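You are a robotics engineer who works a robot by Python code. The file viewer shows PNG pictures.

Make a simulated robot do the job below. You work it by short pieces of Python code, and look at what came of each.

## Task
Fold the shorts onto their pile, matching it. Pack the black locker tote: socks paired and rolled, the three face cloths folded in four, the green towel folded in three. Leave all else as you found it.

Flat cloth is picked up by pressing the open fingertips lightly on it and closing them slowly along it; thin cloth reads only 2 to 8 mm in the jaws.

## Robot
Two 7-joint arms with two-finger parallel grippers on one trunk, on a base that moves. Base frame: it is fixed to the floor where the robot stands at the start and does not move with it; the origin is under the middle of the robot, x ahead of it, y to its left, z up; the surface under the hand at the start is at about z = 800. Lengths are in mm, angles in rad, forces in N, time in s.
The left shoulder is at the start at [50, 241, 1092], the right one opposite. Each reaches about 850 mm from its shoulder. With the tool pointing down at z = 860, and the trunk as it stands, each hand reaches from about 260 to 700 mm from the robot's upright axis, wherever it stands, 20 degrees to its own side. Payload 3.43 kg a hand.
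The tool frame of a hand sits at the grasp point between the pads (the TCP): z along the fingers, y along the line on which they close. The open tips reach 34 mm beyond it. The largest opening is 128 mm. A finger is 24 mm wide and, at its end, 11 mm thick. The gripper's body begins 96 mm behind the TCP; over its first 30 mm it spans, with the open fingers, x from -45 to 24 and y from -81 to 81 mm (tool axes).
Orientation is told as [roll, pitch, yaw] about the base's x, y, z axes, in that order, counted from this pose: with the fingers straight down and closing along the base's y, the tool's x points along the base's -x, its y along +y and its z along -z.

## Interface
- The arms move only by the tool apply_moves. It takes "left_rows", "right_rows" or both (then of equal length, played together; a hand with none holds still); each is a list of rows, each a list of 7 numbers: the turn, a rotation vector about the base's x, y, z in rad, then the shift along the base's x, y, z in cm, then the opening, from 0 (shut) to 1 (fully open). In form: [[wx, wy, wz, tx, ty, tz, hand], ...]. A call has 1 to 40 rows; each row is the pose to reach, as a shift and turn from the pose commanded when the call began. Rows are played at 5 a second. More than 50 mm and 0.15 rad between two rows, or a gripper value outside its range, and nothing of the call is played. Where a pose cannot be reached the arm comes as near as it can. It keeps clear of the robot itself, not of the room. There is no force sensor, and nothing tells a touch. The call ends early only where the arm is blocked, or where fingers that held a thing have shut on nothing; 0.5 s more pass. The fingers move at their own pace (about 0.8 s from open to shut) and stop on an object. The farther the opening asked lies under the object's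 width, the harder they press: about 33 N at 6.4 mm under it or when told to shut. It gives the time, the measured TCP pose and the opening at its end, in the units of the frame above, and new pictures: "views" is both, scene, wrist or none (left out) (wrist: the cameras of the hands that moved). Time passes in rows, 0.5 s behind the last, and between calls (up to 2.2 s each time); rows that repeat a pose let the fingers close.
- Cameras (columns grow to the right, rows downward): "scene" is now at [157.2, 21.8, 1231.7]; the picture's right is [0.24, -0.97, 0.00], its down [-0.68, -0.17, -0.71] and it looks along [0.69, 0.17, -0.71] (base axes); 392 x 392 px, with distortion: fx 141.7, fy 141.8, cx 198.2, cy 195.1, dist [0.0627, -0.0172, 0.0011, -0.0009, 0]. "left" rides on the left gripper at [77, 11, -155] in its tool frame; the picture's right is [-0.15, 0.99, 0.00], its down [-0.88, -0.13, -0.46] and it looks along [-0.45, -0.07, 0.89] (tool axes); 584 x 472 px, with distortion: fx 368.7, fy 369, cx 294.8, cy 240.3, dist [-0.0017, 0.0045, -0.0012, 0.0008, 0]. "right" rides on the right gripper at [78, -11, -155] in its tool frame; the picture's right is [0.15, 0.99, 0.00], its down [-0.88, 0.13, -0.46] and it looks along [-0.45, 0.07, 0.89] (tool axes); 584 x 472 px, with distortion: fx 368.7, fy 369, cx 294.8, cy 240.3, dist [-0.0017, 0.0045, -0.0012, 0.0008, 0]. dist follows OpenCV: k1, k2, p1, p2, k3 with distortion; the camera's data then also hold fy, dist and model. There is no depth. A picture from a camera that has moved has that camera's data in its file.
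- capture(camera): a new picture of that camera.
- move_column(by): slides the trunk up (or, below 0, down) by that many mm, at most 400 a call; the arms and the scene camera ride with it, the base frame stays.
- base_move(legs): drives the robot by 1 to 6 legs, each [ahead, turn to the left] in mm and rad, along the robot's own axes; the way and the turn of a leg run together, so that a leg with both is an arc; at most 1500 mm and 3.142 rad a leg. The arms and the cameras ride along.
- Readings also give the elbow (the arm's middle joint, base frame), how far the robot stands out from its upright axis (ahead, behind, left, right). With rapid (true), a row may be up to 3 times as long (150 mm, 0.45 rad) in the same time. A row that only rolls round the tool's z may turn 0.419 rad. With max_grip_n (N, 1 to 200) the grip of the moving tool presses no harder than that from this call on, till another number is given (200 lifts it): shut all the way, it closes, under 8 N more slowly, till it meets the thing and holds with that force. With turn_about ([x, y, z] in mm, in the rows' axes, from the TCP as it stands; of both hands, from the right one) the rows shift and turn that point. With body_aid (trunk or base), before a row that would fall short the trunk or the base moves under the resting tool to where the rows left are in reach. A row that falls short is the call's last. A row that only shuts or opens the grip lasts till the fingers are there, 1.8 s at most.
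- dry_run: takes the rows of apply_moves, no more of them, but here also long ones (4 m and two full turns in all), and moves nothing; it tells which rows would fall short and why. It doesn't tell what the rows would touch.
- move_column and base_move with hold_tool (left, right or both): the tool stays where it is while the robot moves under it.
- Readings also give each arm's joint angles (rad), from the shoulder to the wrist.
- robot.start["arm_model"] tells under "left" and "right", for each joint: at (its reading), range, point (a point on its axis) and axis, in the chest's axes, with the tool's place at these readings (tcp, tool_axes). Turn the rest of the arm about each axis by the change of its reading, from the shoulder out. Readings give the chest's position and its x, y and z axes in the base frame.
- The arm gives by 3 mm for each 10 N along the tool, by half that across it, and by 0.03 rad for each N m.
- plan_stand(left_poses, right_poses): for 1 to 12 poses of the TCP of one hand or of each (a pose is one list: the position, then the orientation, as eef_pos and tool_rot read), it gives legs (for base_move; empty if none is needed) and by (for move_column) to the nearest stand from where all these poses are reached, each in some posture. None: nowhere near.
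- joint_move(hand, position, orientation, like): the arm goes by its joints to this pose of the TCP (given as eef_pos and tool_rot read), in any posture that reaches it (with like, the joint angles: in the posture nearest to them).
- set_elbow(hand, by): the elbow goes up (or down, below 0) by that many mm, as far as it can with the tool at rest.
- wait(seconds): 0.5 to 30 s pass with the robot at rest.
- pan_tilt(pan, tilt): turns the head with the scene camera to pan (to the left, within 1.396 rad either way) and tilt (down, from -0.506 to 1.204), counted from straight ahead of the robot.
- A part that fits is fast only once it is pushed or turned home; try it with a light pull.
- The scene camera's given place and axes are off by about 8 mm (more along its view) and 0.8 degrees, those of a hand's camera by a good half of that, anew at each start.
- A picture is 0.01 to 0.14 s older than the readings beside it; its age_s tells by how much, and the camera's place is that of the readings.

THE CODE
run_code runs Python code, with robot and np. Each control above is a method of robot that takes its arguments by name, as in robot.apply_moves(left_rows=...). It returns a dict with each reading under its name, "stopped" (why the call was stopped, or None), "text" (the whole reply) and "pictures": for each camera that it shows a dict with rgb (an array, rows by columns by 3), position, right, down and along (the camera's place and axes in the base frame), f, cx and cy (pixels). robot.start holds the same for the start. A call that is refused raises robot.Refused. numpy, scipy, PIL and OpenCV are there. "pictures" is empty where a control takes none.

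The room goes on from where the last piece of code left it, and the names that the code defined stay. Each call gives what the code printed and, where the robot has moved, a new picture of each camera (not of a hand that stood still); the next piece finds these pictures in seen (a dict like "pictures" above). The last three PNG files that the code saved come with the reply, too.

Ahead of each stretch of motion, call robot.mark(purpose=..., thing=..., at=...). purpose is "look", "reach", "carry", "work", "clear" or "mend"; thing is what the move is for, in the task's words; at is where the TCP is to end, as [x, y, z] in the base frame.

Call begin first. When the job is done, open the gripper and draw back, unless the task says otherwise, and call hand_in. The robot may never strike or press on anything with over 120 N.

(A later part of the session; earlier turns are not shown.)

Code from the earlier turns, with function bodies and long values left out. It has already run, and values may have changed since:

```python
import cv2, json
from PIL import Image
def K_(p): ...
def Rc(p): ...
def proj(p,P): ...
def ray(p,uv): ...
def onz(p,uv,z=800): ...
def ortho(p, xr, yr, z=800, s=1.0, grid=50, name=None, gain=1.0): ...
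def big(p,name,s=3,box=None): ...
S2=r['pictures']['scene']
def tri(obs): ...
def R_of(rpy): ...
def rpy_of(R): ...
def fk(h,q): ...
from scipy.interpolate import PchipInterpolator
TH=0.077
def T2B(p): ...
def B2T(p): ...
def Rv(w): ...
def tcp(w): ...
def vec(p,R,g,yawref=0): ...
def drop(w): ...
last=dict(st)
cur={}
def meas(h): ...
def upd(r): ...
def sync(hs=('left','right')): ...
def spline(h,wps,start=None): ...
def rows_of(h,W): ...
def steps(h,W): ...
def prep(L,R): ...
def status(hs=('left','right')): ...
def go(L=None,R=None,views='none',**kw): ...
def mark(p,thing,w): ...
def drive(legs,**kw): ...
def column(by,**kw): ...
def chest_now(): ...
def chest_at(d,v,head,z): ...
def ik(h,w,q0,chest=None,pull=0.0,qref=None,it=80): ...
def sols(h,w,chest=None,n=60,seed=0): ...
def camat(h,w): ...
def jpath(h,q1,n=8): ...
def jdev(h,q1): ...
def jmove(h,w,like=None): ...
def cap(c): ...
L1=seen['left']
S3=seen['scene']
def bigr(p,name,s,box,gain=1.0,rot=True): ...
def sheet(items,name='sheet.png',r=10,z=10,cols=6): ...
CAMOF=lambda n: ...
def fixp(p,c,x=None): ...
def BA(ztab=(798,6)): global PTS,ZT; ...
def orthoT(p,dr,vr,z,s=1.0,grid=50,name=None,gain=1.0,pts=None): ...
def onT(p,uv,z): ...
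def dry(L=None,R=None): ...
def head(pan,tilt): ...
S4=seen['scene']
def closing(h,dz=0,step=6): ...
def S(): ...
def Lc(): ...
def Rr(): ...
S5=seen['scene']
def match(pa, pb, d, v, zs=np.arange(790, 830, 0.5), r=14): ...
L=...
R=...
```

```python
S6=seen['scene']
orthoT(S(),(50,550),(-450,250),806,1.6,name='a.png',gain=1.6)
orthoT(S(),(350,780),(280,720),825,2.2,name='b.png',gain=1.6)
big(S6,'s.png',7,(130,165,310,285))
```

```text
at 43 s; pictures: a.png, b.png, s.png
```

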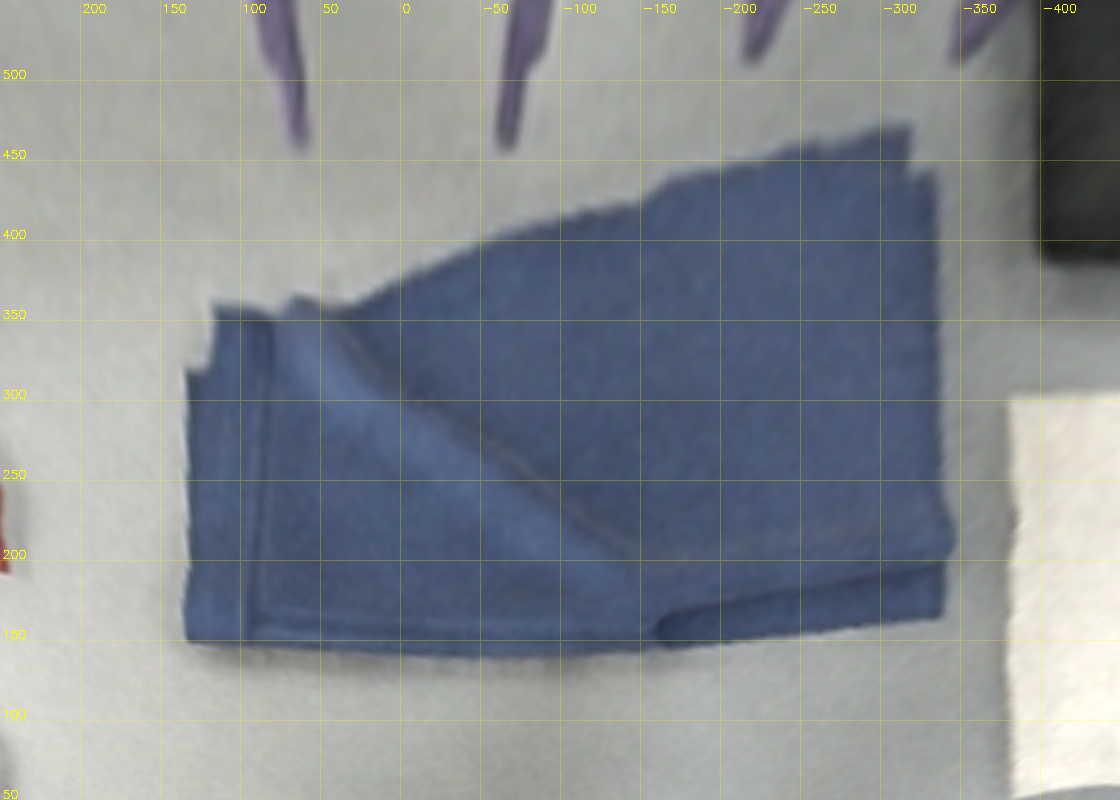

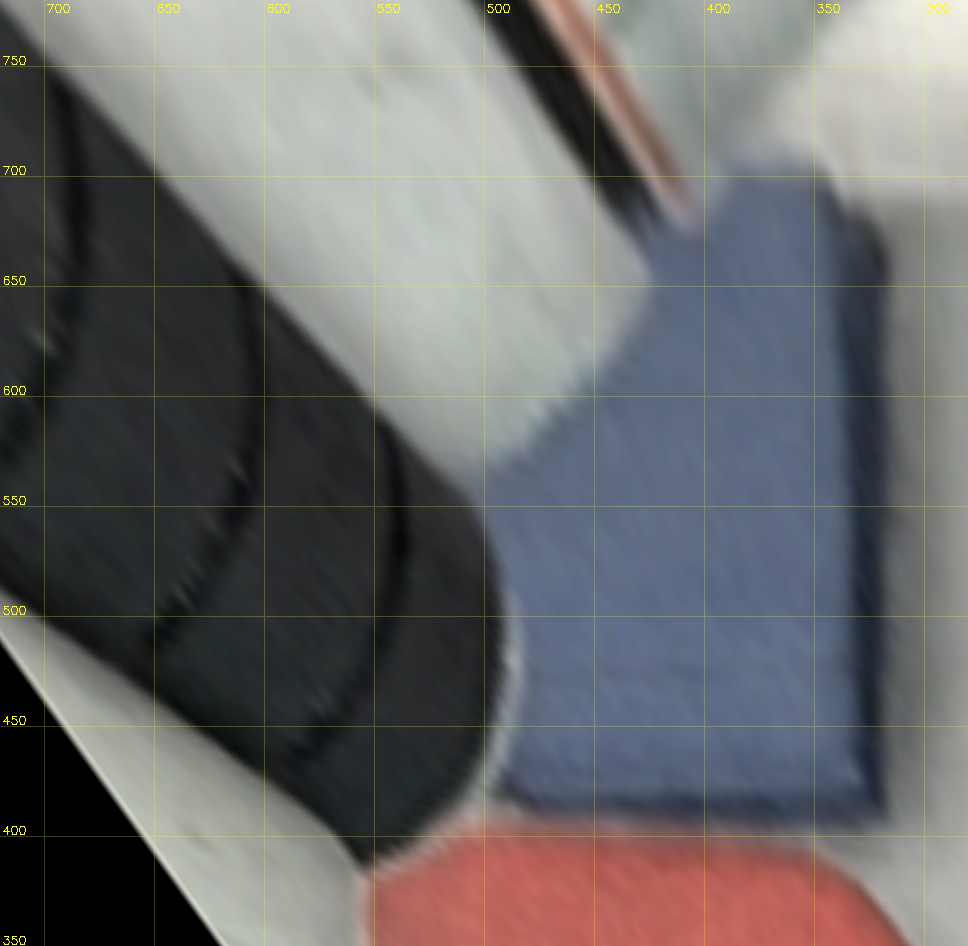

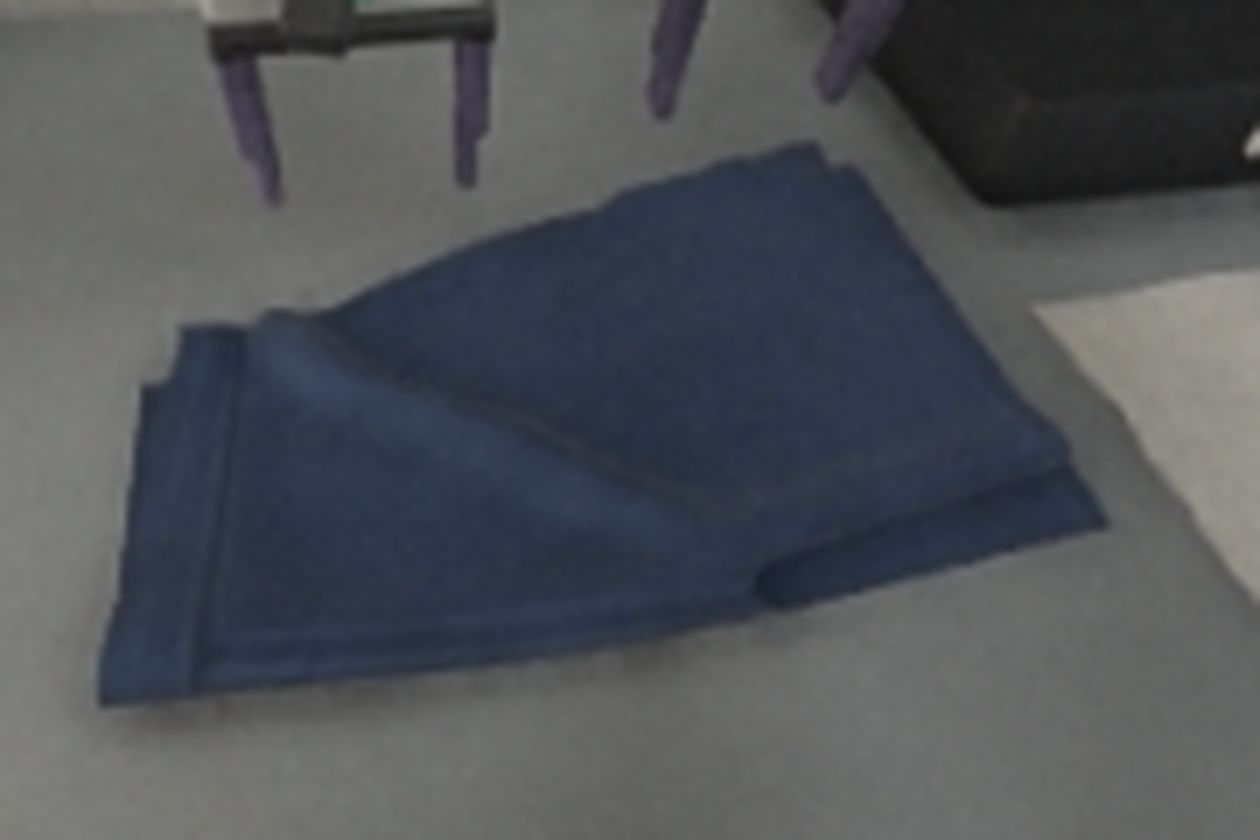

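```python
F6=fixp(S6,'scene'); FL1=fixp(L1,'left'); F5=fixp(S5,'scene')
def triT(obs):
    X,res=tri(obs); return B2T(X),res
sheet([('fr',S6,proj(F6,T2B([700,348,825]))[0]),('nr',S6,proj(F6,T2B([420,335,825]))[0]),('nrb',S6,proj(F6,T2B([402,317,825]))[0])],r=12,z=14,cols=3)
for a,b in (([700,348],[233.2,280]),([420,335],[251.2,222]),([402,317],[251.2,207.5])):
    print(triT([(F6,proj(F6,T2B([*a,825]))[0]),(FL1,b)]))
for z in (820,830,840): print(z,onT(FL1,[[233.2,280],[350,280.8],[251.2,222],[364.8,227.5],[400.3,245.3]],z)[:,:2].round(0).tolist())
print(onT(FL1,[[251.2,207.5],[227.5,273]],799))
orthoT(F5,(350,780),(280,720),825,2.2,name='b.png',gain=1.6)
```

```text
(array([699.05, 346.85, 824.  ]), [array([0.3, 0.2]), array([0.4, 0.7])])
(array([414.88, 332.17, 832.1 ]), [array([-0.5, -0.4]), array([-0.8, -1.4])])
(array([429.14, 336.29, 800.9 ]), [array([-0.2, -0.2]), array([-0.4, -0.7])])
820 [[706.0, 347.0], [698.0, 617.0], [441.0, 338.0], [436.0, 526.0], [496.0, 629.0]]
830 [[678.0, 343.0], [670.0, 602.0], [423.0, 335.0], [418.0, 515.0], [475.0, 614.0]]
840 [[649.0, 339.0], [641.0, 588.0], [405.0, 331.0], [399.0, 505.0], [455.0, 600.0]]
[[434.16 337.81 799.  ]
 [720.79 336.78 799.  ]]
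at 43 s; pictures: sheet.png, b.png
```

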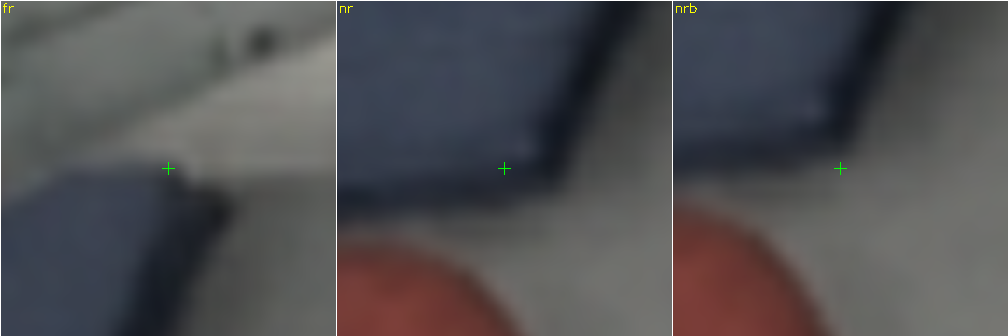

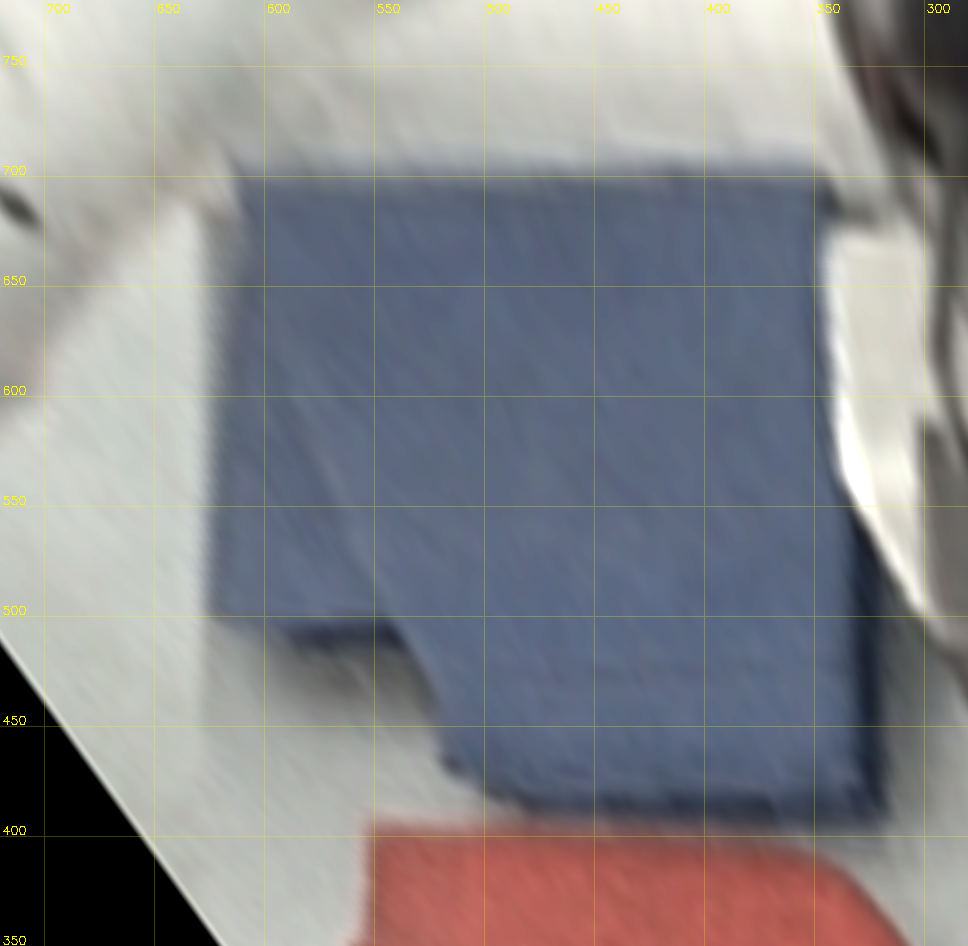

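```python
print('blue thing',onT(fixp(S3,'scene'),[[25,196],[48,194],[58,189]],800),'yellow',onT(fixp(S2,'scene'),[[91,201],[62,218]],800))
print('leg',onT(fixp(S2,'scene'),[[169,291],[172,293],[174,290]],0),onT(fixp(S4,'scene'),[[97,313],[101,311],[102,305]],0))
L=spline('left',[(5,[402,-25,880,0.25,0,0,85]),(10,[392,-132,850,0.33,0,0,70]),(14,[392,-137,807.5,0.33,0,0,70])])
R=spline('right',[(6,[250,-205,880,0.35,0,0,85]),(10,[184,-140,850,0.4,0,0,70]),(14,[184,-137,808,0.4,0,0,70])])
if dry(L,R):
    mark('reach','the shorts',L[-1]); r=go(L,R)
```

```text
blue thing [[-348.74 1370.72  800.  ]
 [-261.7  1297.21  800.  ]
 [-207.14 1332.73  800.  ]] yellow [[-135.87 1013.68  800.  ]
 [-279.21  951.85  800.  ]]
leg [[ 24.7  643.75   0.  ]
 [ 29.69 613.91   0.  ]
 [ 54.21 617.1    0.  ]] [[ 22.48 636.32   0.  ]
 [ 28.25 613.85   0.  ]
 [ 61.43 617.69   0.  ]]
{'left': (30.3, 0.021), 'right': (44.3, 0.022)} 14 left hand would fall short: row 10, 11, 12, 13, 14 (row 10: the arm would meet the robot's body; short by 14.0 mm and 0.0 rad; no clear posture reaches the last pose from here; it does with the base 100.0 mm ahead and 0.0 to the left; it does with the tool turned by [-0.244, -0.017, -0.087] rad about the base axes; with body_aid the robot looks for a place from which the rows are in reach)
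at 43 s; pictures: scene
```

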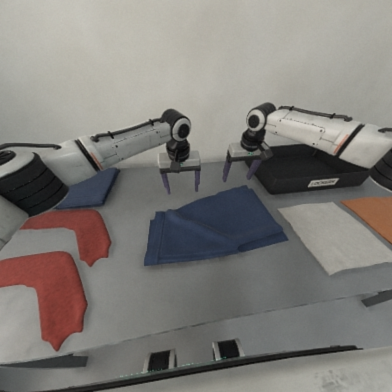

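```python
for t in (0.45,0.55,0.65):
    zc=805.5+12*np.sin(t)-2
    L=spline('left',[(5,[402,-25,880,0.35,0,0,85]),(10,[394,-132,850,t,0,0,70]),(14,[394,-137,zc,t,0,0,70])])
    R=spline('right',[(6,[250,-205,880,0.4,0,0,85]),(10,[186,-140,850,t,0,0,70]),(14,[186,-137,zc,t,0,0,70])])
    print(t); dry(L,R)
```

```text
0.45
{'left': (30.3, 0.039), 'right': (44.7, 0.034)} 14 every row is in reach
0.55
{'left': (30.5, 0.052), 'right': (44.6, 0.05)} 14 right hand would fall short: row 10, 11, 12 (row 10: joint 4 at its end (1 is at the shoulder); short by 14.0 mm and 0.017 rad; another posture of the arm reaches the last pose; with body_aid the robot looks for a place from which the rows are in reach)
0.65
{'left': (30.7, 0.079), 'right': (44.6, 0.084)} 14 right hand would fall short: row 9, 10, 11, 12, 13, 14 (row 9: joint 4 at its end (1 is at the shoulder); short by 20.0 mm and 0.052 rad; the last pose is in reach with the trunk moved by 50.0 mm; with body_aid the robot looks for a place from which the rows are in reach)
at 43 s; pictures: scene
```

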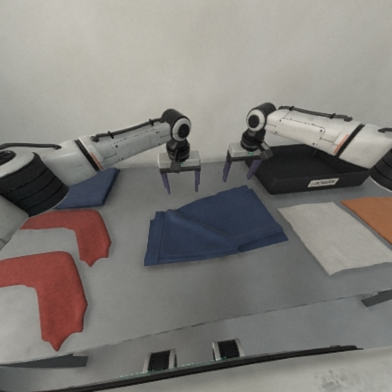

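```python
t=0.45; zc=805.5+12*np.sin(t)-2
L=spline('left',[(5,[402,-25,880,0.35,0,0,85]),(10,[394,-132,850,t,0,0,70]),(14,[394,-137,zc,t,0,0,70])])
R=spline('right',[(6,[250,-205,880,0.4,0,0,85]),(10,[186,-140,850,t,0,0,70]),(14,[186,-137,zc,t,0,0,70])])
mark('reach','the shorts',L[-1]); r=go(L,R)
```

```text
left meas [ 394.08 -136.98  811.69    0.45   -0.      0.     69.8 ] err [0.08 0.02 2.97] q [1.527, -0.307, -1.646, 0.836, 1.155, -1.337, 1.257]
right meas [ 186.16 -137.06  809.38    0.45   -0.     -0.     69.1 ] err [ 0.16 -0.06  0.67] q [1.648, 0.759, -1.817, 2.443, 1.005, -1.456, 1.709]
t 46.4 base [-198.46   19.83 1090.9 ] head -0.042
at 46 s; pictures: scene, right, left
```

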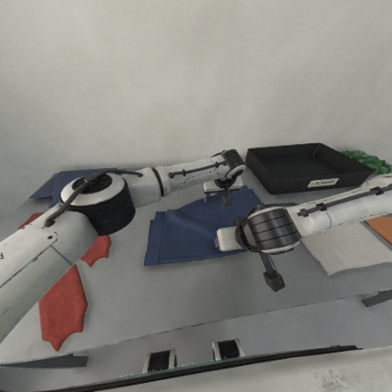

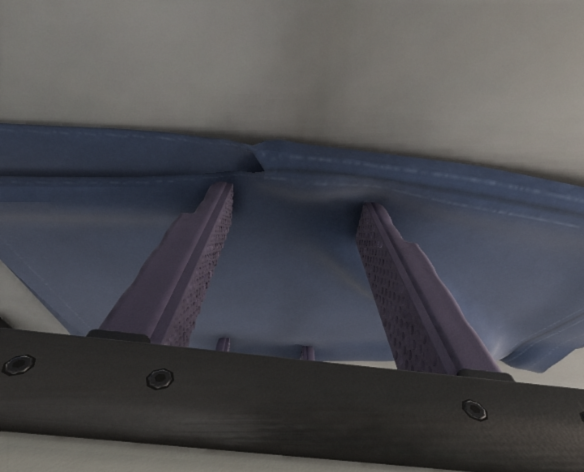

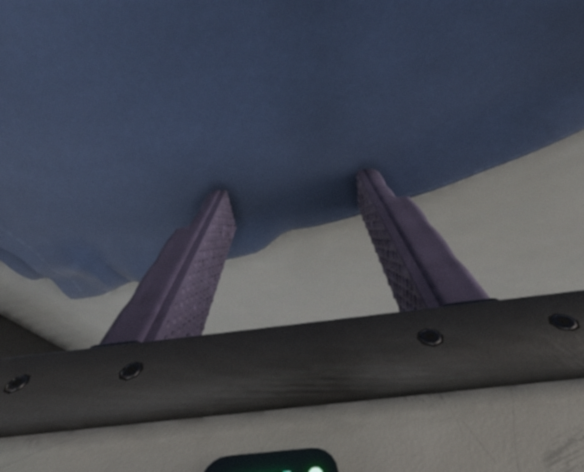

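```python
def closing(h,dz=0,step=5,shift=(0,0,0),hold=3):
    w0=cur[h].copy(); W=[]; g=w0[6]
    while g>0:
        g=g-step if g-step>=11 else 0
        s=1-g/w0[6]; w=w0.copy(); w[6]=g; w[2]+=dz; w[:3]+=np.array(shift)*s; W.append(w)
    return np.array(W+[W[-1]]*hold)
r=go(closing('left',-0.5,shift=(0,0,1.5)),closing('right',-2.8,shift=(0,0,1.5)))
```

```text
left meas [ 394.28 -137.21  812.54    0.45   -0.      0.      0.  ] err [ 0.28 -0.21  2.82] q [1.527, -0.311, -1.644, 0.834, 1.148, -1.339, 1.257]
right meas [ 187.06 -137.07  809.49    0.46    0.      0.      7.8 ] err [ 1.06 -0.07  2.07] q [1.642, 0.764, -1.815, 2.447, 0.995, -1.456, 1.709]
t 56.2 base [-198.46   19.93 1090.9 ] head -0.042
at 56 s; pictures: scene, right, left
```

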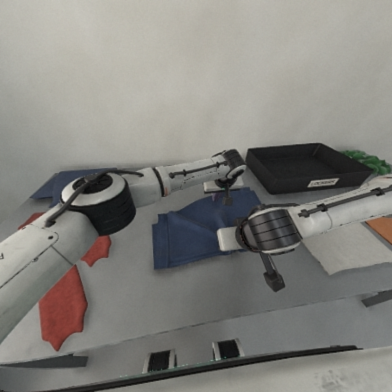

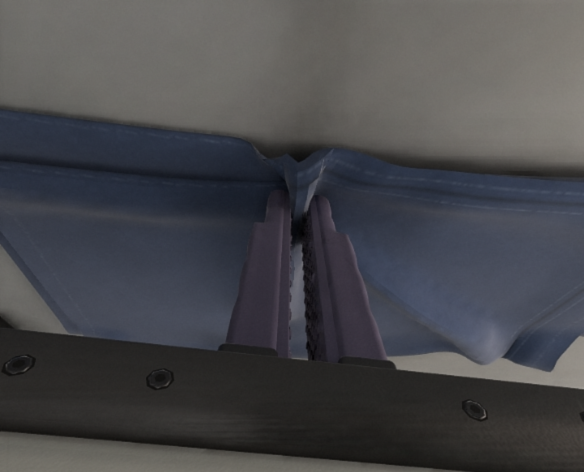

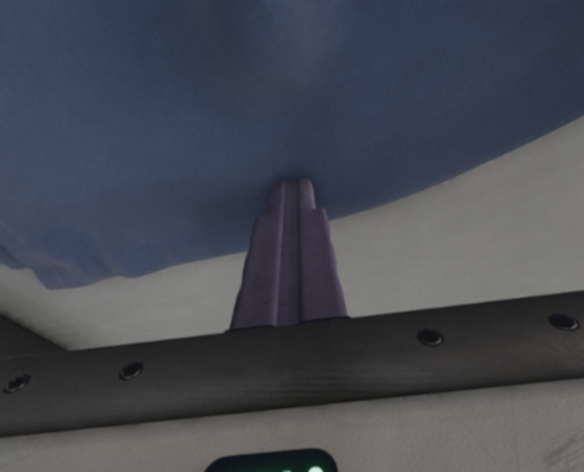

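```python
orthoT(Lc(),(300,500),(-380,50),807,2.8,name='a.png',gain=1.8)
bigr(seen['right'],'b.png',4,(150,110,450,330),1.8)
orthoT(S(),(50,550),(-450,250),806,1.6,name='c.png',gain=1.6)
```

```text
at 56 s; pictures: a.png, b.png, c.png
```

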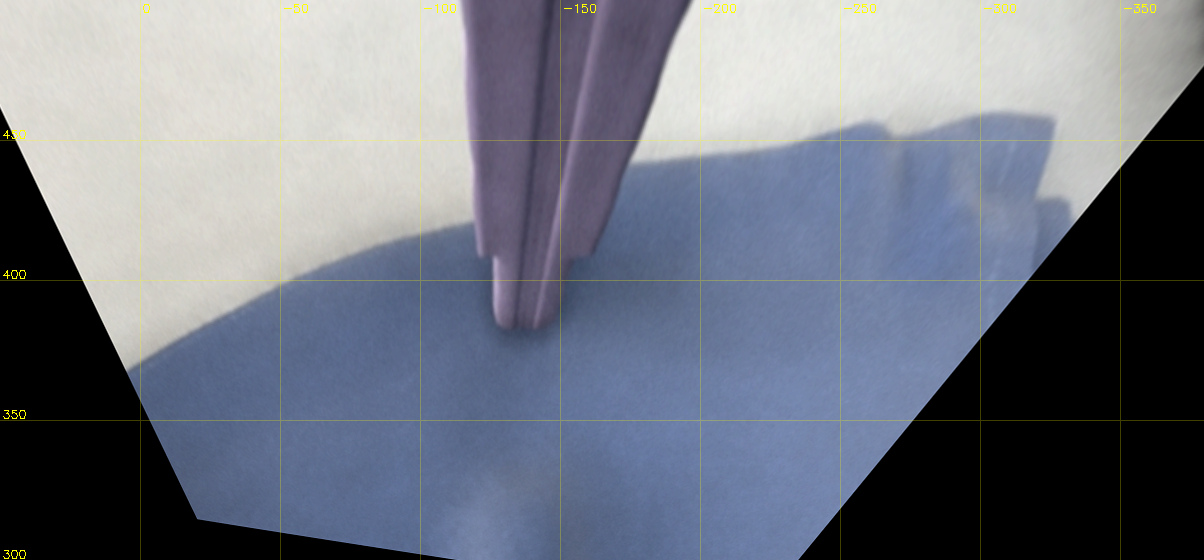

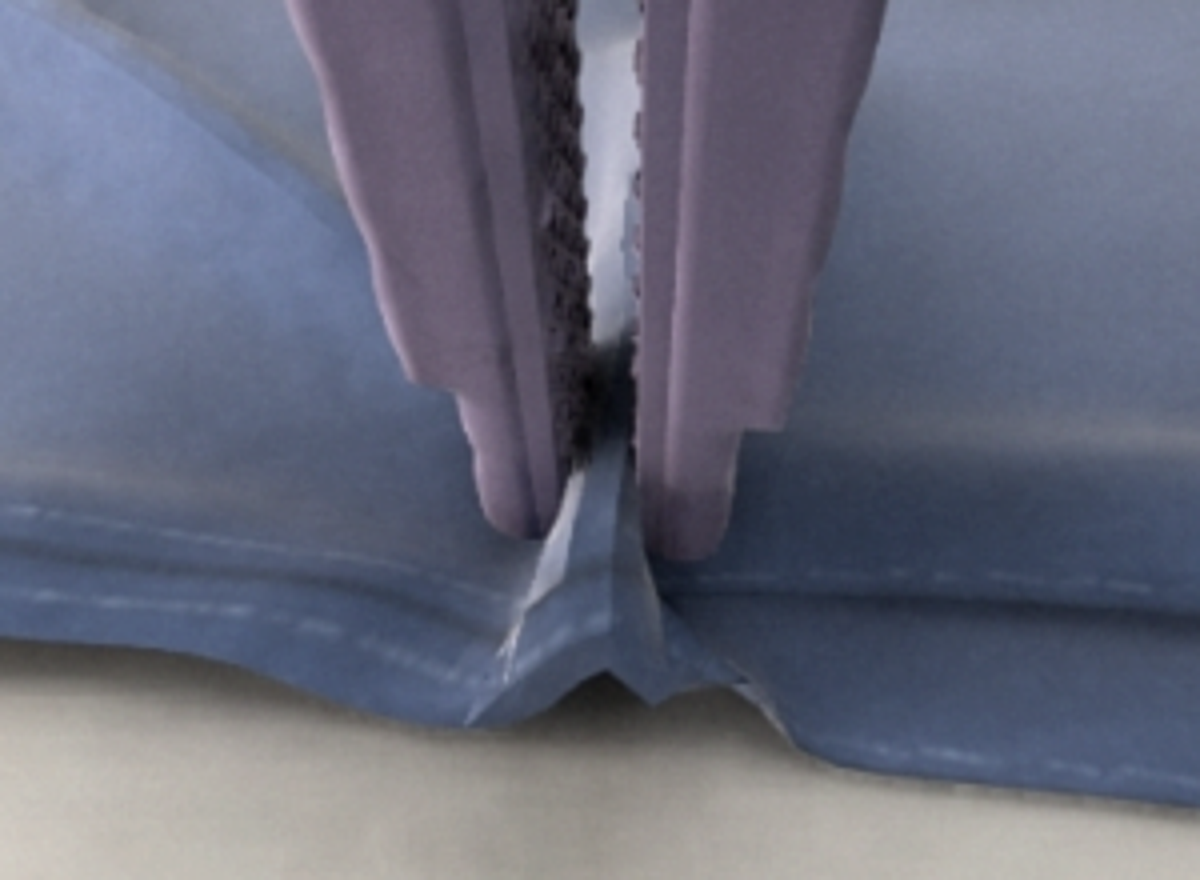

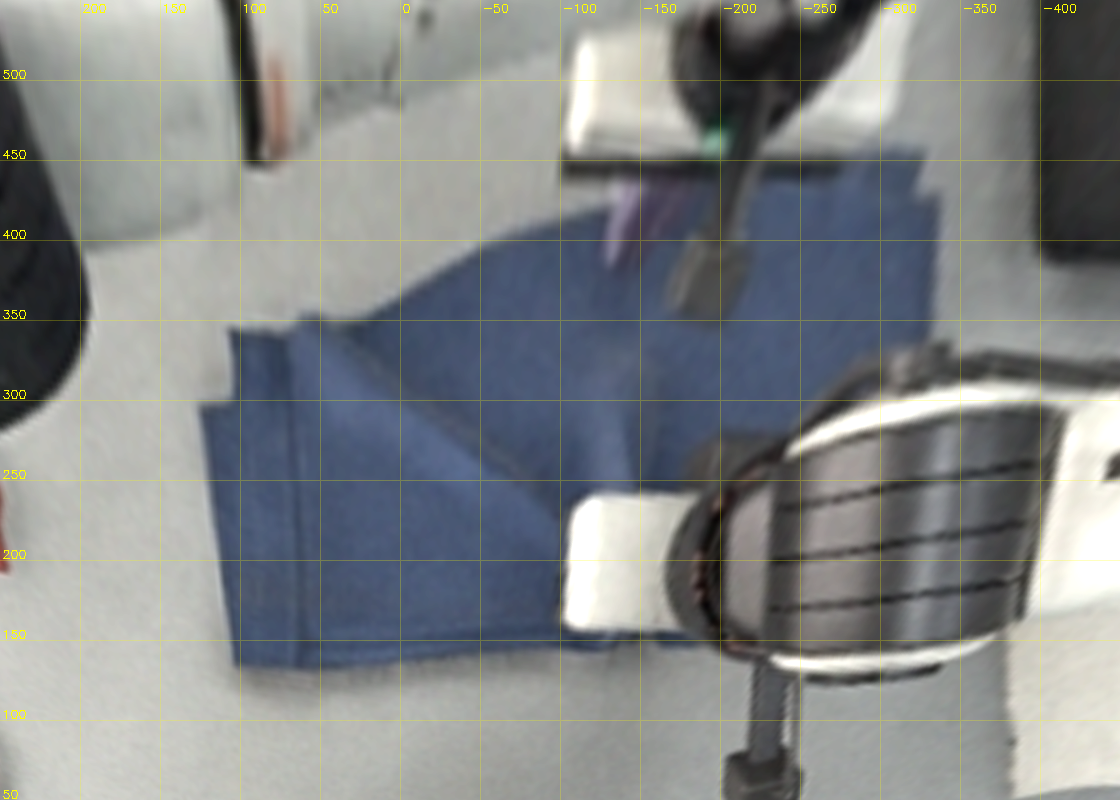

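```python
L=spline('left',[(2,[394,-137,826,0.45,0,0,12]),(6,[392,-135,832,0.45,0,0,80])])
R=spline('right',[(6,[190,-137,865,0.42,0,0,0])])
if dry(L,R):
    mark('mend','the shorts',L[-1]); r=go(L,R)
```

```text
{'left': (8.8, 0.0), 'right': (14.0, 0.007)} 6 every row is in reach
left meas [ 392.64 -135.31  834.86    0.45   -0.      0.     80.  ] err [ 0.64 -0.31  2.86] q [1.564, -0.297, -1.611, 0.859, 1.168, -1.382, 1.246]
right meas [ 190.28 -136.84  865.11    0.42    0.      0.      7.8 ] err [0.28 0.16 0.11] q [1.78, 0.778, -1.693, 2.417, 1.265, -1.489, 1.618]
t 57.7 base [-198.26   19.81 1090.3 ] head -0.042
at 58 s; pictures: scene, right, left
```

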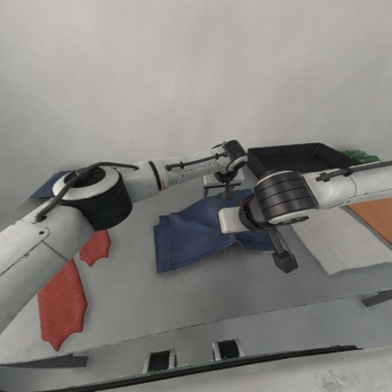

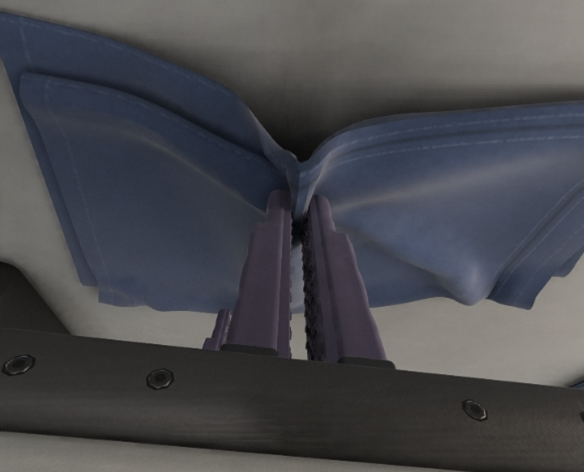

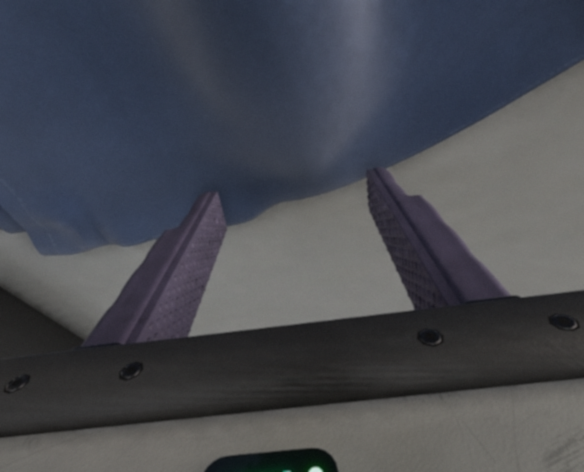

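```python
L=spline('left',[(5,[390,-137,804.5,0.45,0,0,72])])
if dry(L):
    r=go(L)
```

```text
{'left': (8.2, 0.0)} 5 every row is in reach
left meas [ 390.56 -137.07  808.88    0.45    0.      0.     70.4 ] err [ 0.56 -0.07  4.38] q [1.515, -0.305, -1.634, 0.848, 1.133, -1.349, 1.265]
t 59.5 base [-198.46   19.93 1090.4 ] head -0.042
at 59 s; pictures: scene, left
```

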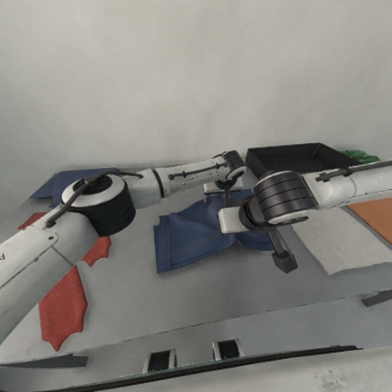

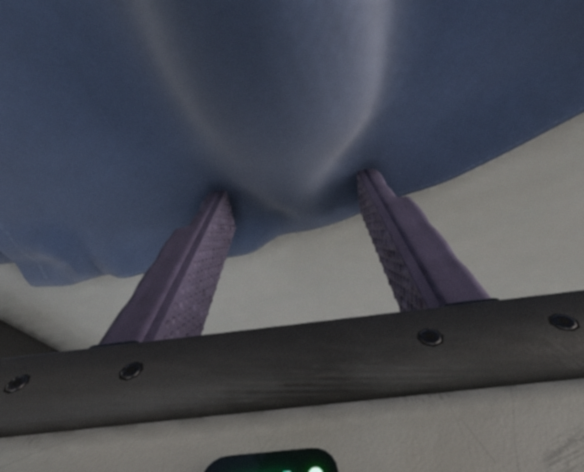

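```python
r=go(closing('left',-1.0,step=6))
```

```text
left meas [ 390.55 -137.18  808.78    0.45    0.      0.01    7.8 ] err [ 0.55 -0.18  5.28] q [1.513, -0.305, -1.63, 0.848, 1.127, -1.351, 1.267]
t 63.4 base [-198.65   19.94 1090.3 ] head -0.042
at 63 s; pictures: scene, left
```

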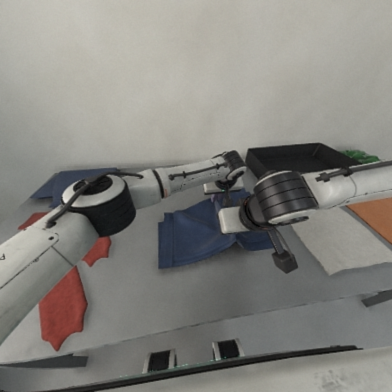

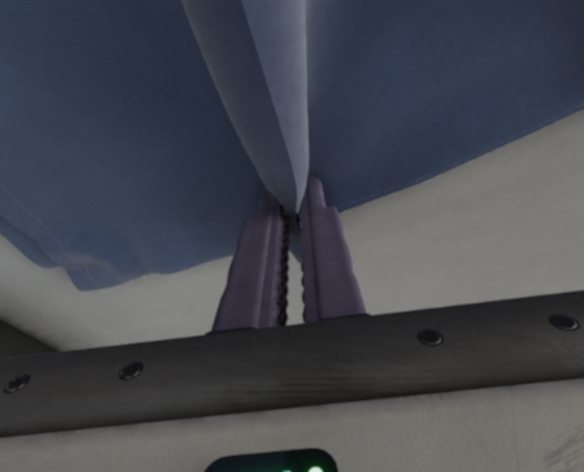

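```python
def pch(start,wps):
    ts=[-1,0]+[t for t,_ in wps]; ts.append(ts[-1]+1)
    W=[start,start]+[w for _,w in wps]; W.append(W[-1])
    return PchipInterpolator(ts,np.array(W,float),axis=0)(np.arange(1,ts[-2]+1))
def bar(B,half=102):
    # d,v,zl,zr,alpha,lean d,lean v
    L=[];R=[]
    for d,v,zl,zr,a,ld,lv in B:
        u=np.array([np.cos(a),np.sin(a)])*np.sqrt(half**2-((zl-zr)/2)**2*0.5)
        L.append([d+u[0],v+u[1],zl,ld,lv,a,0]); R.append([d-u[0],v-u[1],zr,ld,lv,a,0])
    return np.array(L),np.array(R)
B=pch([290,-137,804,865,0,0.44,0],[(4,[290,-128,885,890,0.02,0.44,0]),(9,[285,-90,980,980,0.15,0.46,0]),(17,[275,-25,1085,1085,0.85,0.55,0]),(25,[260,10,1130,1130,1.53,0.7,0])])
L,R=bar(B); dry(L,R)
```

```text
{'left': (26.9, 0.116), 'right': (21.5, 0.116)} 25 every row is in reach
at 63 s; pictures: scene
```

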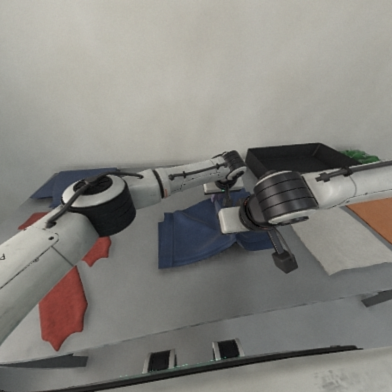

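```python
LB,RB_=L,R
mark('work','the shorts',LB[-1]); r=go(LB[:9],RB_[:9])
```

```text
left meas [386.56 -74.69 982.88   0.46  -0.     0.15   7.8 ] err [0.7  0.07 2.88] q [1.787, -0.087, -1.421, 1.107, 1.267, -1.625, 1.36]
right meas [ 184.3  -105.09  980.27    0.46   -0.      0.15    7.4 ] err [0.15 0.15 0.27] q [2.018, 0.649, -1.473, 2.306, 1.62, -1.628, 1.473]
t 65.7 base [-198.06   19.79 1090.3 ] head -0.042
at 66 s; pictures: scene, right, left
```

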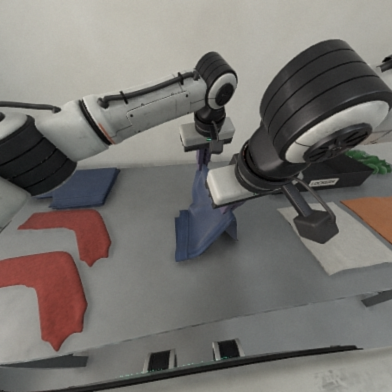

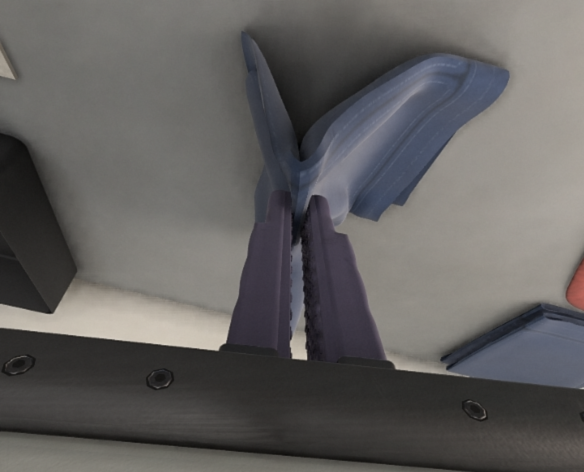

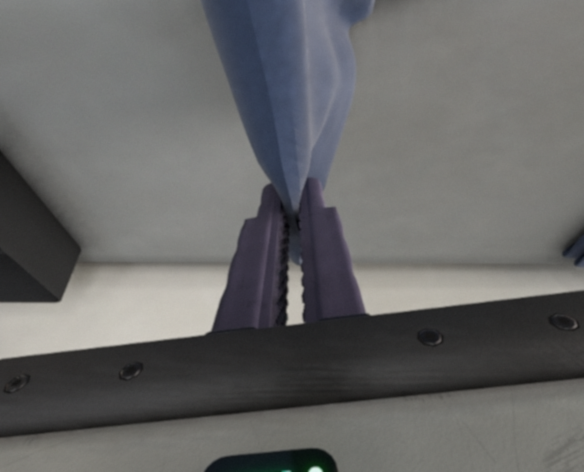

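```python
sync(['left'])
r=go(LB[9:],RB_[9:])
```

```text
left meas [ 263.94  111.29 1129.36    0.7    -0.      1.52    7.4 ] err [-0.22 -0.63 -0.64] q [2.208, 0.572, -1.377, 1.986, 1.585, -1.765, 2.967]
right meas [ 256.1   -90.64 1130.57    0.7     0.      1.53    7.1 ] err [0.26 1.27 0.57] q [2.154, 0.548, -1.314, 1.981, 1.557, -1.758, -0.145]
t 69.6 base [-198.26   19.81 1090.4 ] head -0.042
at 70 s; pictures: scene, right, left
```

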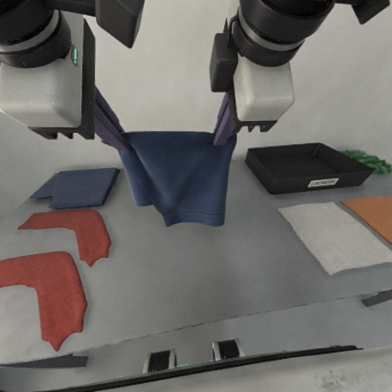

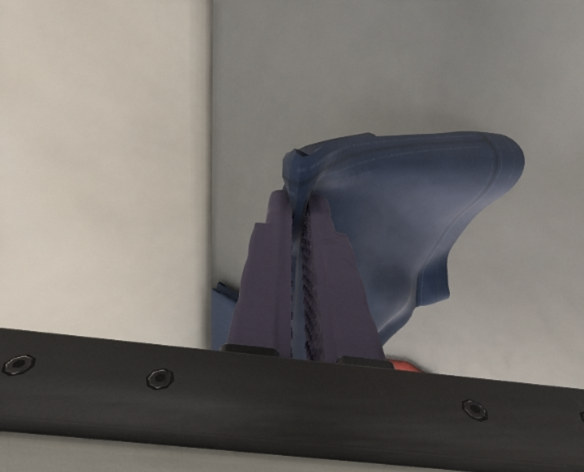

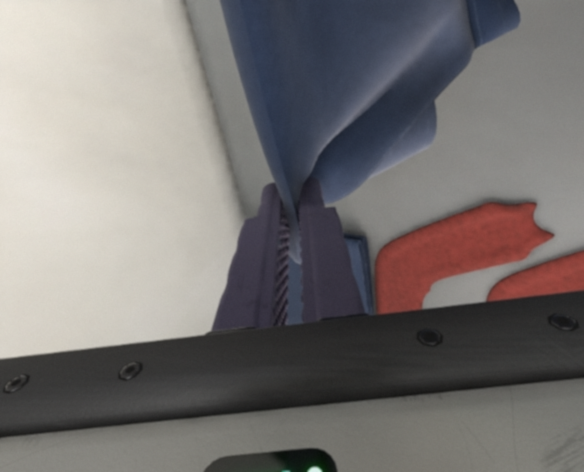

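```python
def vplane(p,d0,vr,zr,s=2,name='a.png',gain=1.6):
    vs=np.arange(vr[1],vr[0],-1/s); zs=np.arange(zr[1],zr[0],-1/s); Z,V=np.meshgrid(zs,vs,indexing='ij')
    uv=proj(p,T2B(np.c_[np.full(Z.size,d0),V.ravel(),Z.ravel()])).astype(np.float32)
    im=cv2.remap(p['rgb'],uv[:,0].reshape(Z.shape),uv[:,1].reshape(Z.shape),cv2.INTER_CUBIC)
    im=np.ascontiguousarray(np.clip(im*float(gain),0,255).astype(np.uint8))
    for z in range(int(np.ceil(zr[0]/50))*50,zr[1],50): r_=int((zr[1]-z)*s); cv2.line(im,(0,r_),(25,r_),(255,255,0),1); cv2.putText(im,str(z),(2,r_-2),0,0.4,(255,255,0),1)
    for v in range(int(np.ceil(vr[0]/50))*50,vr[1],50): c=int((vr[1]-v)*s); cv2.line(im,(c,0),(c,25),(255,255,0),1); cv2.putText(im,str(v),(c+2,12),0,0.4,(255,255,0),1)
    Image.fromarray(im).save(name)
vplane(S(),262,(-200,230),(800,1180),2.4,gain=1.9)
def pose6(w): w=np.array(w,float); return [*map(float,tcp(w)),*map(float,rpy_of(Rv(w)))]
def standT(legs):
    c=B2T(last['chest position'])[:2]; a=np.arctan2(last['chest axes'][0][1],last['chest axes'][0][0])-TH
    for s,t in legs:
        c=c+s*np.sinc(t/2/np.pi)*np.array([np.cos(a+t/2),np.sin(a+t/2)]); a+=t
    return c.round(0),round(a,3)
for ld in (0.8,0.9,1.0,1.1):
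  for dd in (660,680):
    r=robot.plan_stand(left_poses=[pose6([dd,585,850,ld,0,1.57,0])],right_poses=[pose6([dd,380,850,ld,0.2,1.57,0])])
    print(ld,dd,r['legs'],r['by'],standT(r['legs']) if r['legs'] is not None else None)
```

```text
0.8 660 [[0.0, 1.019], [1144.8, 0.0], [0.0, -2.066]] 0.0 (array([443., 968.]), np.float64(-1.089))
0.8 680 [[0.0, 1.019], [1144.8, 0.0], [0.0, -2.066]] 0.0 (array([443., 968.]), np.float64(-1.089))
0.9 660 [[0.0, 1.077], [1107.4, 0.0], [0.0, -2.124]] 0.0 (array([367., 972.]), np.float64(-1.089))
0.9 680 [[0.0, 1.077], [1107.4, 0.0], [0.0, -2.124]] 0.0 (array([367., 972.]), np.float64(-1.089))
1.0 660 [[0.0, 1.077], [1107.4, 0.0], [0.0, -2.124]] -100.0 (array([367., 972.]), np.float64(-1.089))
1.0 680 [[0.0, 1.077], [1107.4, 0.0], [0.0, -2.124]] -100.0 (array([367., 972.]), np.float64(-1.089))
1.1 660 [[0.0, 1.138], [1073.8, 0.0], [0.0, -2.185]] -100.0 (array([293., 975.]), np.float64(-1.089))
1.1 680 [[0.0, 1.077], [1107.4, 0.0], [0.0, -2.124]] -100.0 (array([367., 972.]), np.float64(-1.089))
at 71 s; pictures: scene, a.png
```

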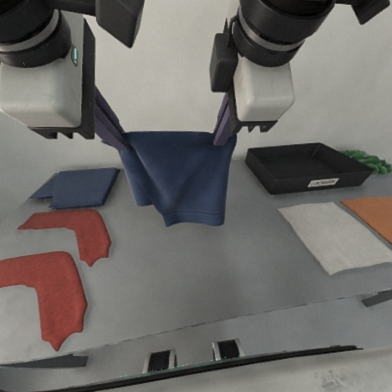

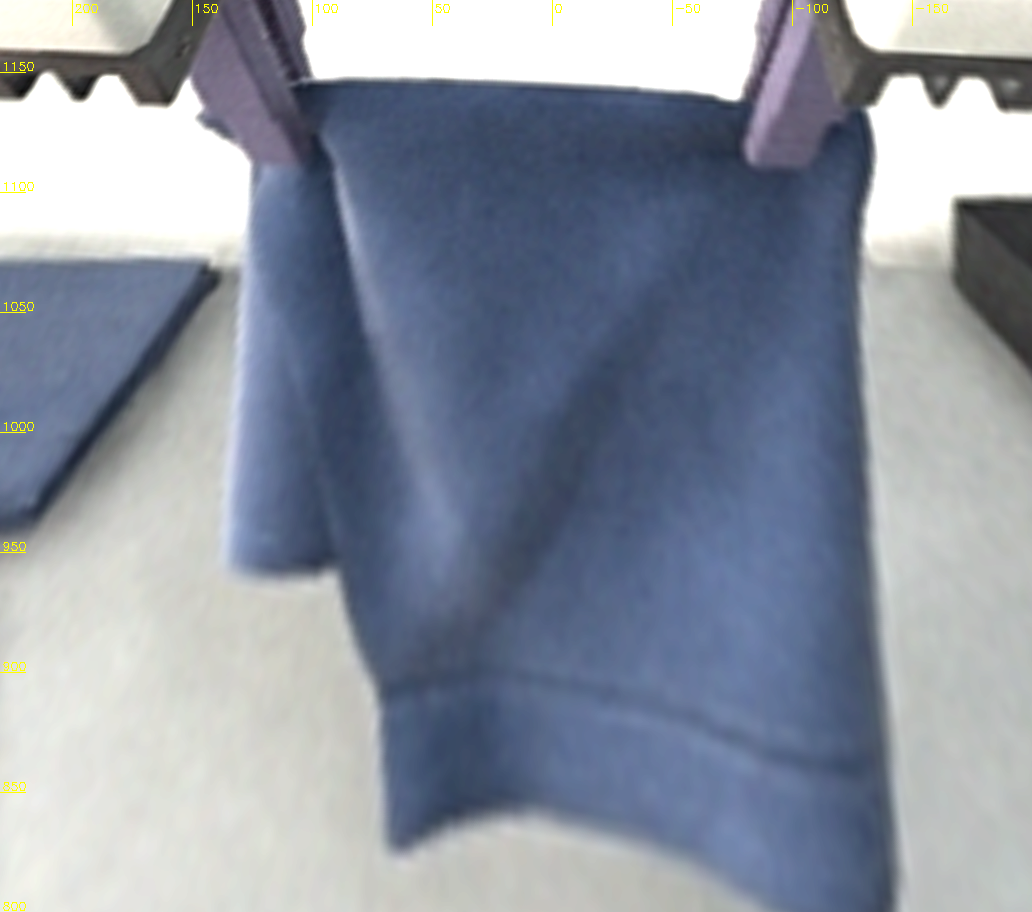

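```python
ql=np.array(last['left_joint angles']); qr=np.array(last['right_joint angles'])
for sd,sv,hd in ((-170,330,0.12),(-160,335,0.12),(-160,335,0.17),(-150,340,0.12)):
  for ld in (0.85,1.0,1.1):
    ch=chest_at(sd,sv,hd,1040); out=[]
    for h,v,lv,q0 in(('left',583,0.0,[1.5,.2,-1.5,.5,1.5,-.7,2.5]),('right',380,0.3,[1.5,-.1,-1.5,.5,1.5,-.7,-.5])):
        best=None
        for dd in range(620,720,5):
            q,e,a,el=ik(h,np.array([dd,v,850,ld,lv,1.57,0]),q0,ch)
            if e<1 and a<.01 and q[3]>0.25: best=(dd,q)
        out.append(best)
    print(sd,sv,hd,ld,out)
for x in (760,780,800,820,840):
    r=robot.plan_stand(left_poses=[pose6([x-300,240,850,0.3,0,0,0])],right_poses=[pose6([x-300,-240,850,0.3,0,0,0])])
    print(x-300,r['legs'],r['by'],standT(r['legs']) if r['legs'] is not None else None)
```

```text
-170 330 0.12 0.85 [(660, array([ 1.56,  0.08, -1.61,  0.38,  1.4 , -0.71,  1.85])), (675, array([ 1.55, -0.05, -1.65,  0.4 ,  1.34, -0.65, -0.86]))]
-170 330 0.12 1.0 [(685, array([ 1.51,  0.05, -1.63,  0.32,  1.35, -0.51,  1.88])), (700, array([ 1.49, -0.12, -1.69,  0.25,  1.27, -0.47, -0.82]))]
-170 330 0.12 1.1 [(695, array([ 1.48,  0.07, -1.7 ,  0.36,  1.24, -0.38,  2.05])), (705, array([ 1.5 , -0.07, -1.86,  0.39,  1.  , -0.38, -0.4 ]))]
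-160 335 0.12 0.85 [(670, array([ 1.56,  0.07, -1.62,  0.39,  1.39, -0.71,  1.86])), (690, array([ 1.54, -0.08, -1.61,  0.31,  1.38, -0.65, -0.95]))]
-160 335 0.12 1.0 [(695, array([ 1.51,  0.04, -1.64,  0.32,  1.34, -0.51,  1.9 ])), (710, array([ 1.5 , -0.08, -1.72,  0.32,  1.24, -0.47, -0.76]))]
-160 335 0.12 1.1 [(705, array([ 1.48,  0.06, -1.71,  0.36,  1.23, -0.38,  2.07])), (715, array([ 1.5 , -0.04, -1.87,  0.44,  0.97, -0.39, -0.36]))]
-160 335 0.17 0.85 [(660, array([ 1.56, -0.01, -1.6 ,  0.32,  1.41, -0.71,  1.81])), (700, array([ 1.55,  0.02, -1.64,  0.39,  1.35, -0.65, -0.89]))]
-160 335 0.17 1.0 [(680, array([ 1.52,  0.03, -1.67,  0.4 ,  1.3 , -0.52,  1.98])), (715, array([ 1.53,  0.06, -1.79,  0.5 ,  1.14, -0.49, -0.57]))]
-160 335 0.17 1.1 [(695, array([ 1.47, -0.03, -1.68,  0.28,  1.3 , -0.37,  1.96])), (715, array([ 1.54,  0.1 , -1.9 ,  0.63,  0.81, -0.44, -0.15]))]
-150 340 0.12 0.85 [(680, array([ 1.56,  0.07, -1.62,  0.39,  1.38, -0.72,  1.88])), (700, array([ 1.54, -0.04, -1.62,  0.36,  1.37, -0.65, -0.92]))]
-150 340 0.12 1.0 [(705, array([ 1.51,  0.03, -1.64,  0.32,  1.33, -0.51,  1.92])), (715, array([ 1.53,  0.  , -1.78,  0.48,  1.15, -0.48, -0.59]))]
-150 340 0.12 1.1 [(715, array([ 1.48,  0.05, -1.72,  0.36,  1.22, -0.38,  2.09])), (715, array([ 1.54,  0.05, -1.9 ,  0.62,  0.82, -0.44, -0.17]))]
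460 [[75.0, 0.0]] 0.0 (array([-123.,   17.]), np.float64(-0.042))
480 [[75.0, 0.0]] 0.0 (array([-123.,   17.]), np.float64(-0.042))
500 [[75.0, 0.0]] 0.0 (array([-123.,   17.]), np.float64(-0.042))
520 [[75.0, 0.0]] 0.0 (array([-123.,   17.]), np.float64(-0.042))
540 [[75.0, 0.0]] 0.0 (array([-123.,   17.]), np.float64(-0.042))
at 71 s; pictures: scene
```

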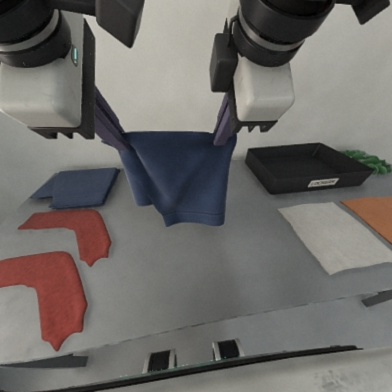

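```python
def legs_to(d,v,hd,back=False):
    (c,a)=standT([]); c=B2T(last['chest position'])[:2]
    u=np.array([d,v])-c; s=np.linalg.norm(u); b=np.arctan2(u[1],u[0])
    if back: b=b-np.pi*np.sign(b); s=-s
    return [[0,float(b-a)],[float(s),0],[0,float(hd-b)]]
lg=legs_to(-143,332,0.09); print(lg,standT(lg))
mark('carry','the shorts',np.array([657,585,862,0.75,0,1.57,0]))
r=drive(lg)
```

```text
[[0, 1.4375922394127945], [317.04371298163915, 0], [0, -1.3055922394127943]] (array([-143.,  332.]), np.float64(0.09))
!!! clock: 78.5
left_eef_pos: [195.6, 524.0, 1155.0]
left_tool_rot: [-0.695, -0.029, 3.053]
left_finger_gap: 7.4
left_joint angles: [2.206, 0.567, -1.377, 1.983, 1.585, -1.77, 2.972]
left_elbow: [-102.0, 384.0, 1255.0]
right_eef_pos: [397.0, 504.1, 1155.9]
right_tool_rot: [-0.698, -0.028, 3.049]
right_finger_gap: 6.8
right_joint angles: [2.152, 0.546, -1.316, 1.977, 1.559, -1.761, -0.141]
right_elbow: [672.0, 315.0, 1246.0]
trunk travel left (down, up): [-262.0, 139.0]
robot x, y, heading: [264.5, 72.4, 1.469]
stands out: [470.0, 280.0, 450.0, 450.0]
chest position: [260.5, 78.8, 1090.4]
chest axes: [[0.1014, 0.9948, -0.0002], [-0.9948, 0.1014, 0.0], [0.0, 0.0002, 1.0]]
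head pan, tilt: [-0.099, 0.749]
stopped in leg 2: the robot was blocked (the scanner: something stands in the base's way); the commanded pose is now the measured one
left meas [-213.49  563.85 1128.9     0.09    0.69    2.97    7.4 ] err [0. 0. 0.] q [2.206, 0.567, -1.377, 1.983, 1.585, -1.77, 2.972]
right meas [ -14.09  528.58 1129.86    0.09    0.69    2.96    6.8 ] err [0. 0. 0.] q [2.152, 0.546, -1.316, 1.977, 1.559, -1.761, -0.141]
t 78.5 base [-185.87   93.37 1090.4 ] head 1.392
at 79 s; pictures: scene, right, left
```

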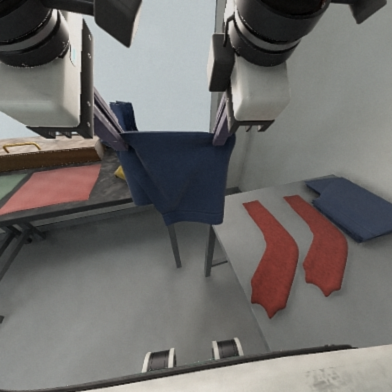

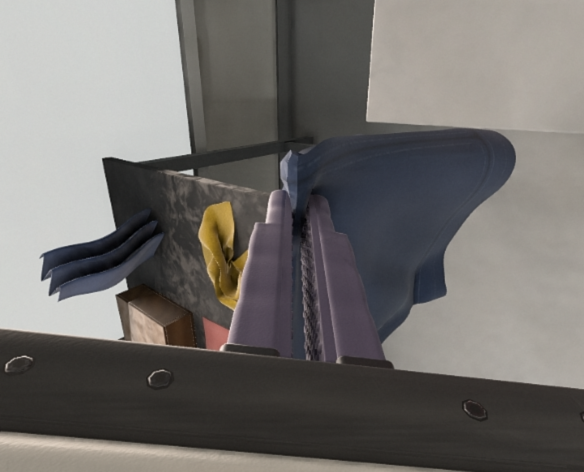

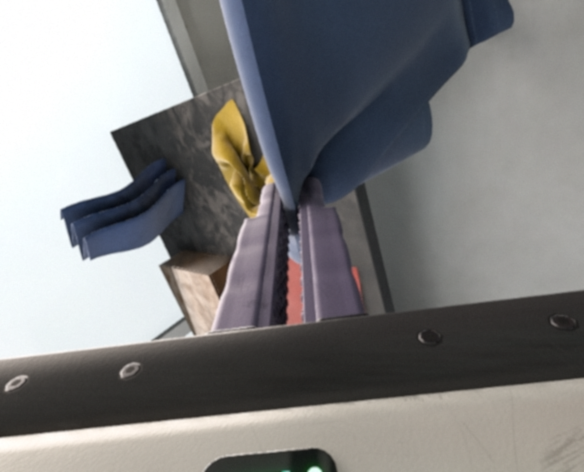

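```python
S7=seen['scene']; big(S7,'s.png',3)
for dd in (450,500,540,570,600,620,640):
    r=robot.plan_stand(left_poses=[pose6([dd,585,860,0.9,0,1.57,0])],right_poses=[pose6([dd,380,860,0.9,0.2,1.57,0])])
    print(dd,r['legs'],r['by'],standT(r['legs']) if r['legs'] is not None else None)
print(onT(fixp(S7,'scene'),[[207,277],[178,268]],0))
```

```text
450 [[75.0, 0.0], [0.0, -1.047]] 0.0 (array([-173.,  167.]), np.float64(0.345))
500 [[225.0, 0.0], [0.0, -1.571]] 0.0 (array([-146.,  315.]), np.float64(-0.179))
540 [[225.0, 0.0], [0.0, -1.571]] 0.0 (array([-146.,  315.]), np.float64(-0.179))
570 [[225.0, 0.0], [0.0, -1.571]] 0.0 (array([-146.,  315.]), np.float64(-0.179))
600 None None None
620 None None None
640 None None None
[[  35.77  611.46    0.  ]
 [-172.46  741.76    0.  ]]
at 79 s; pictures: scene, s.png
```

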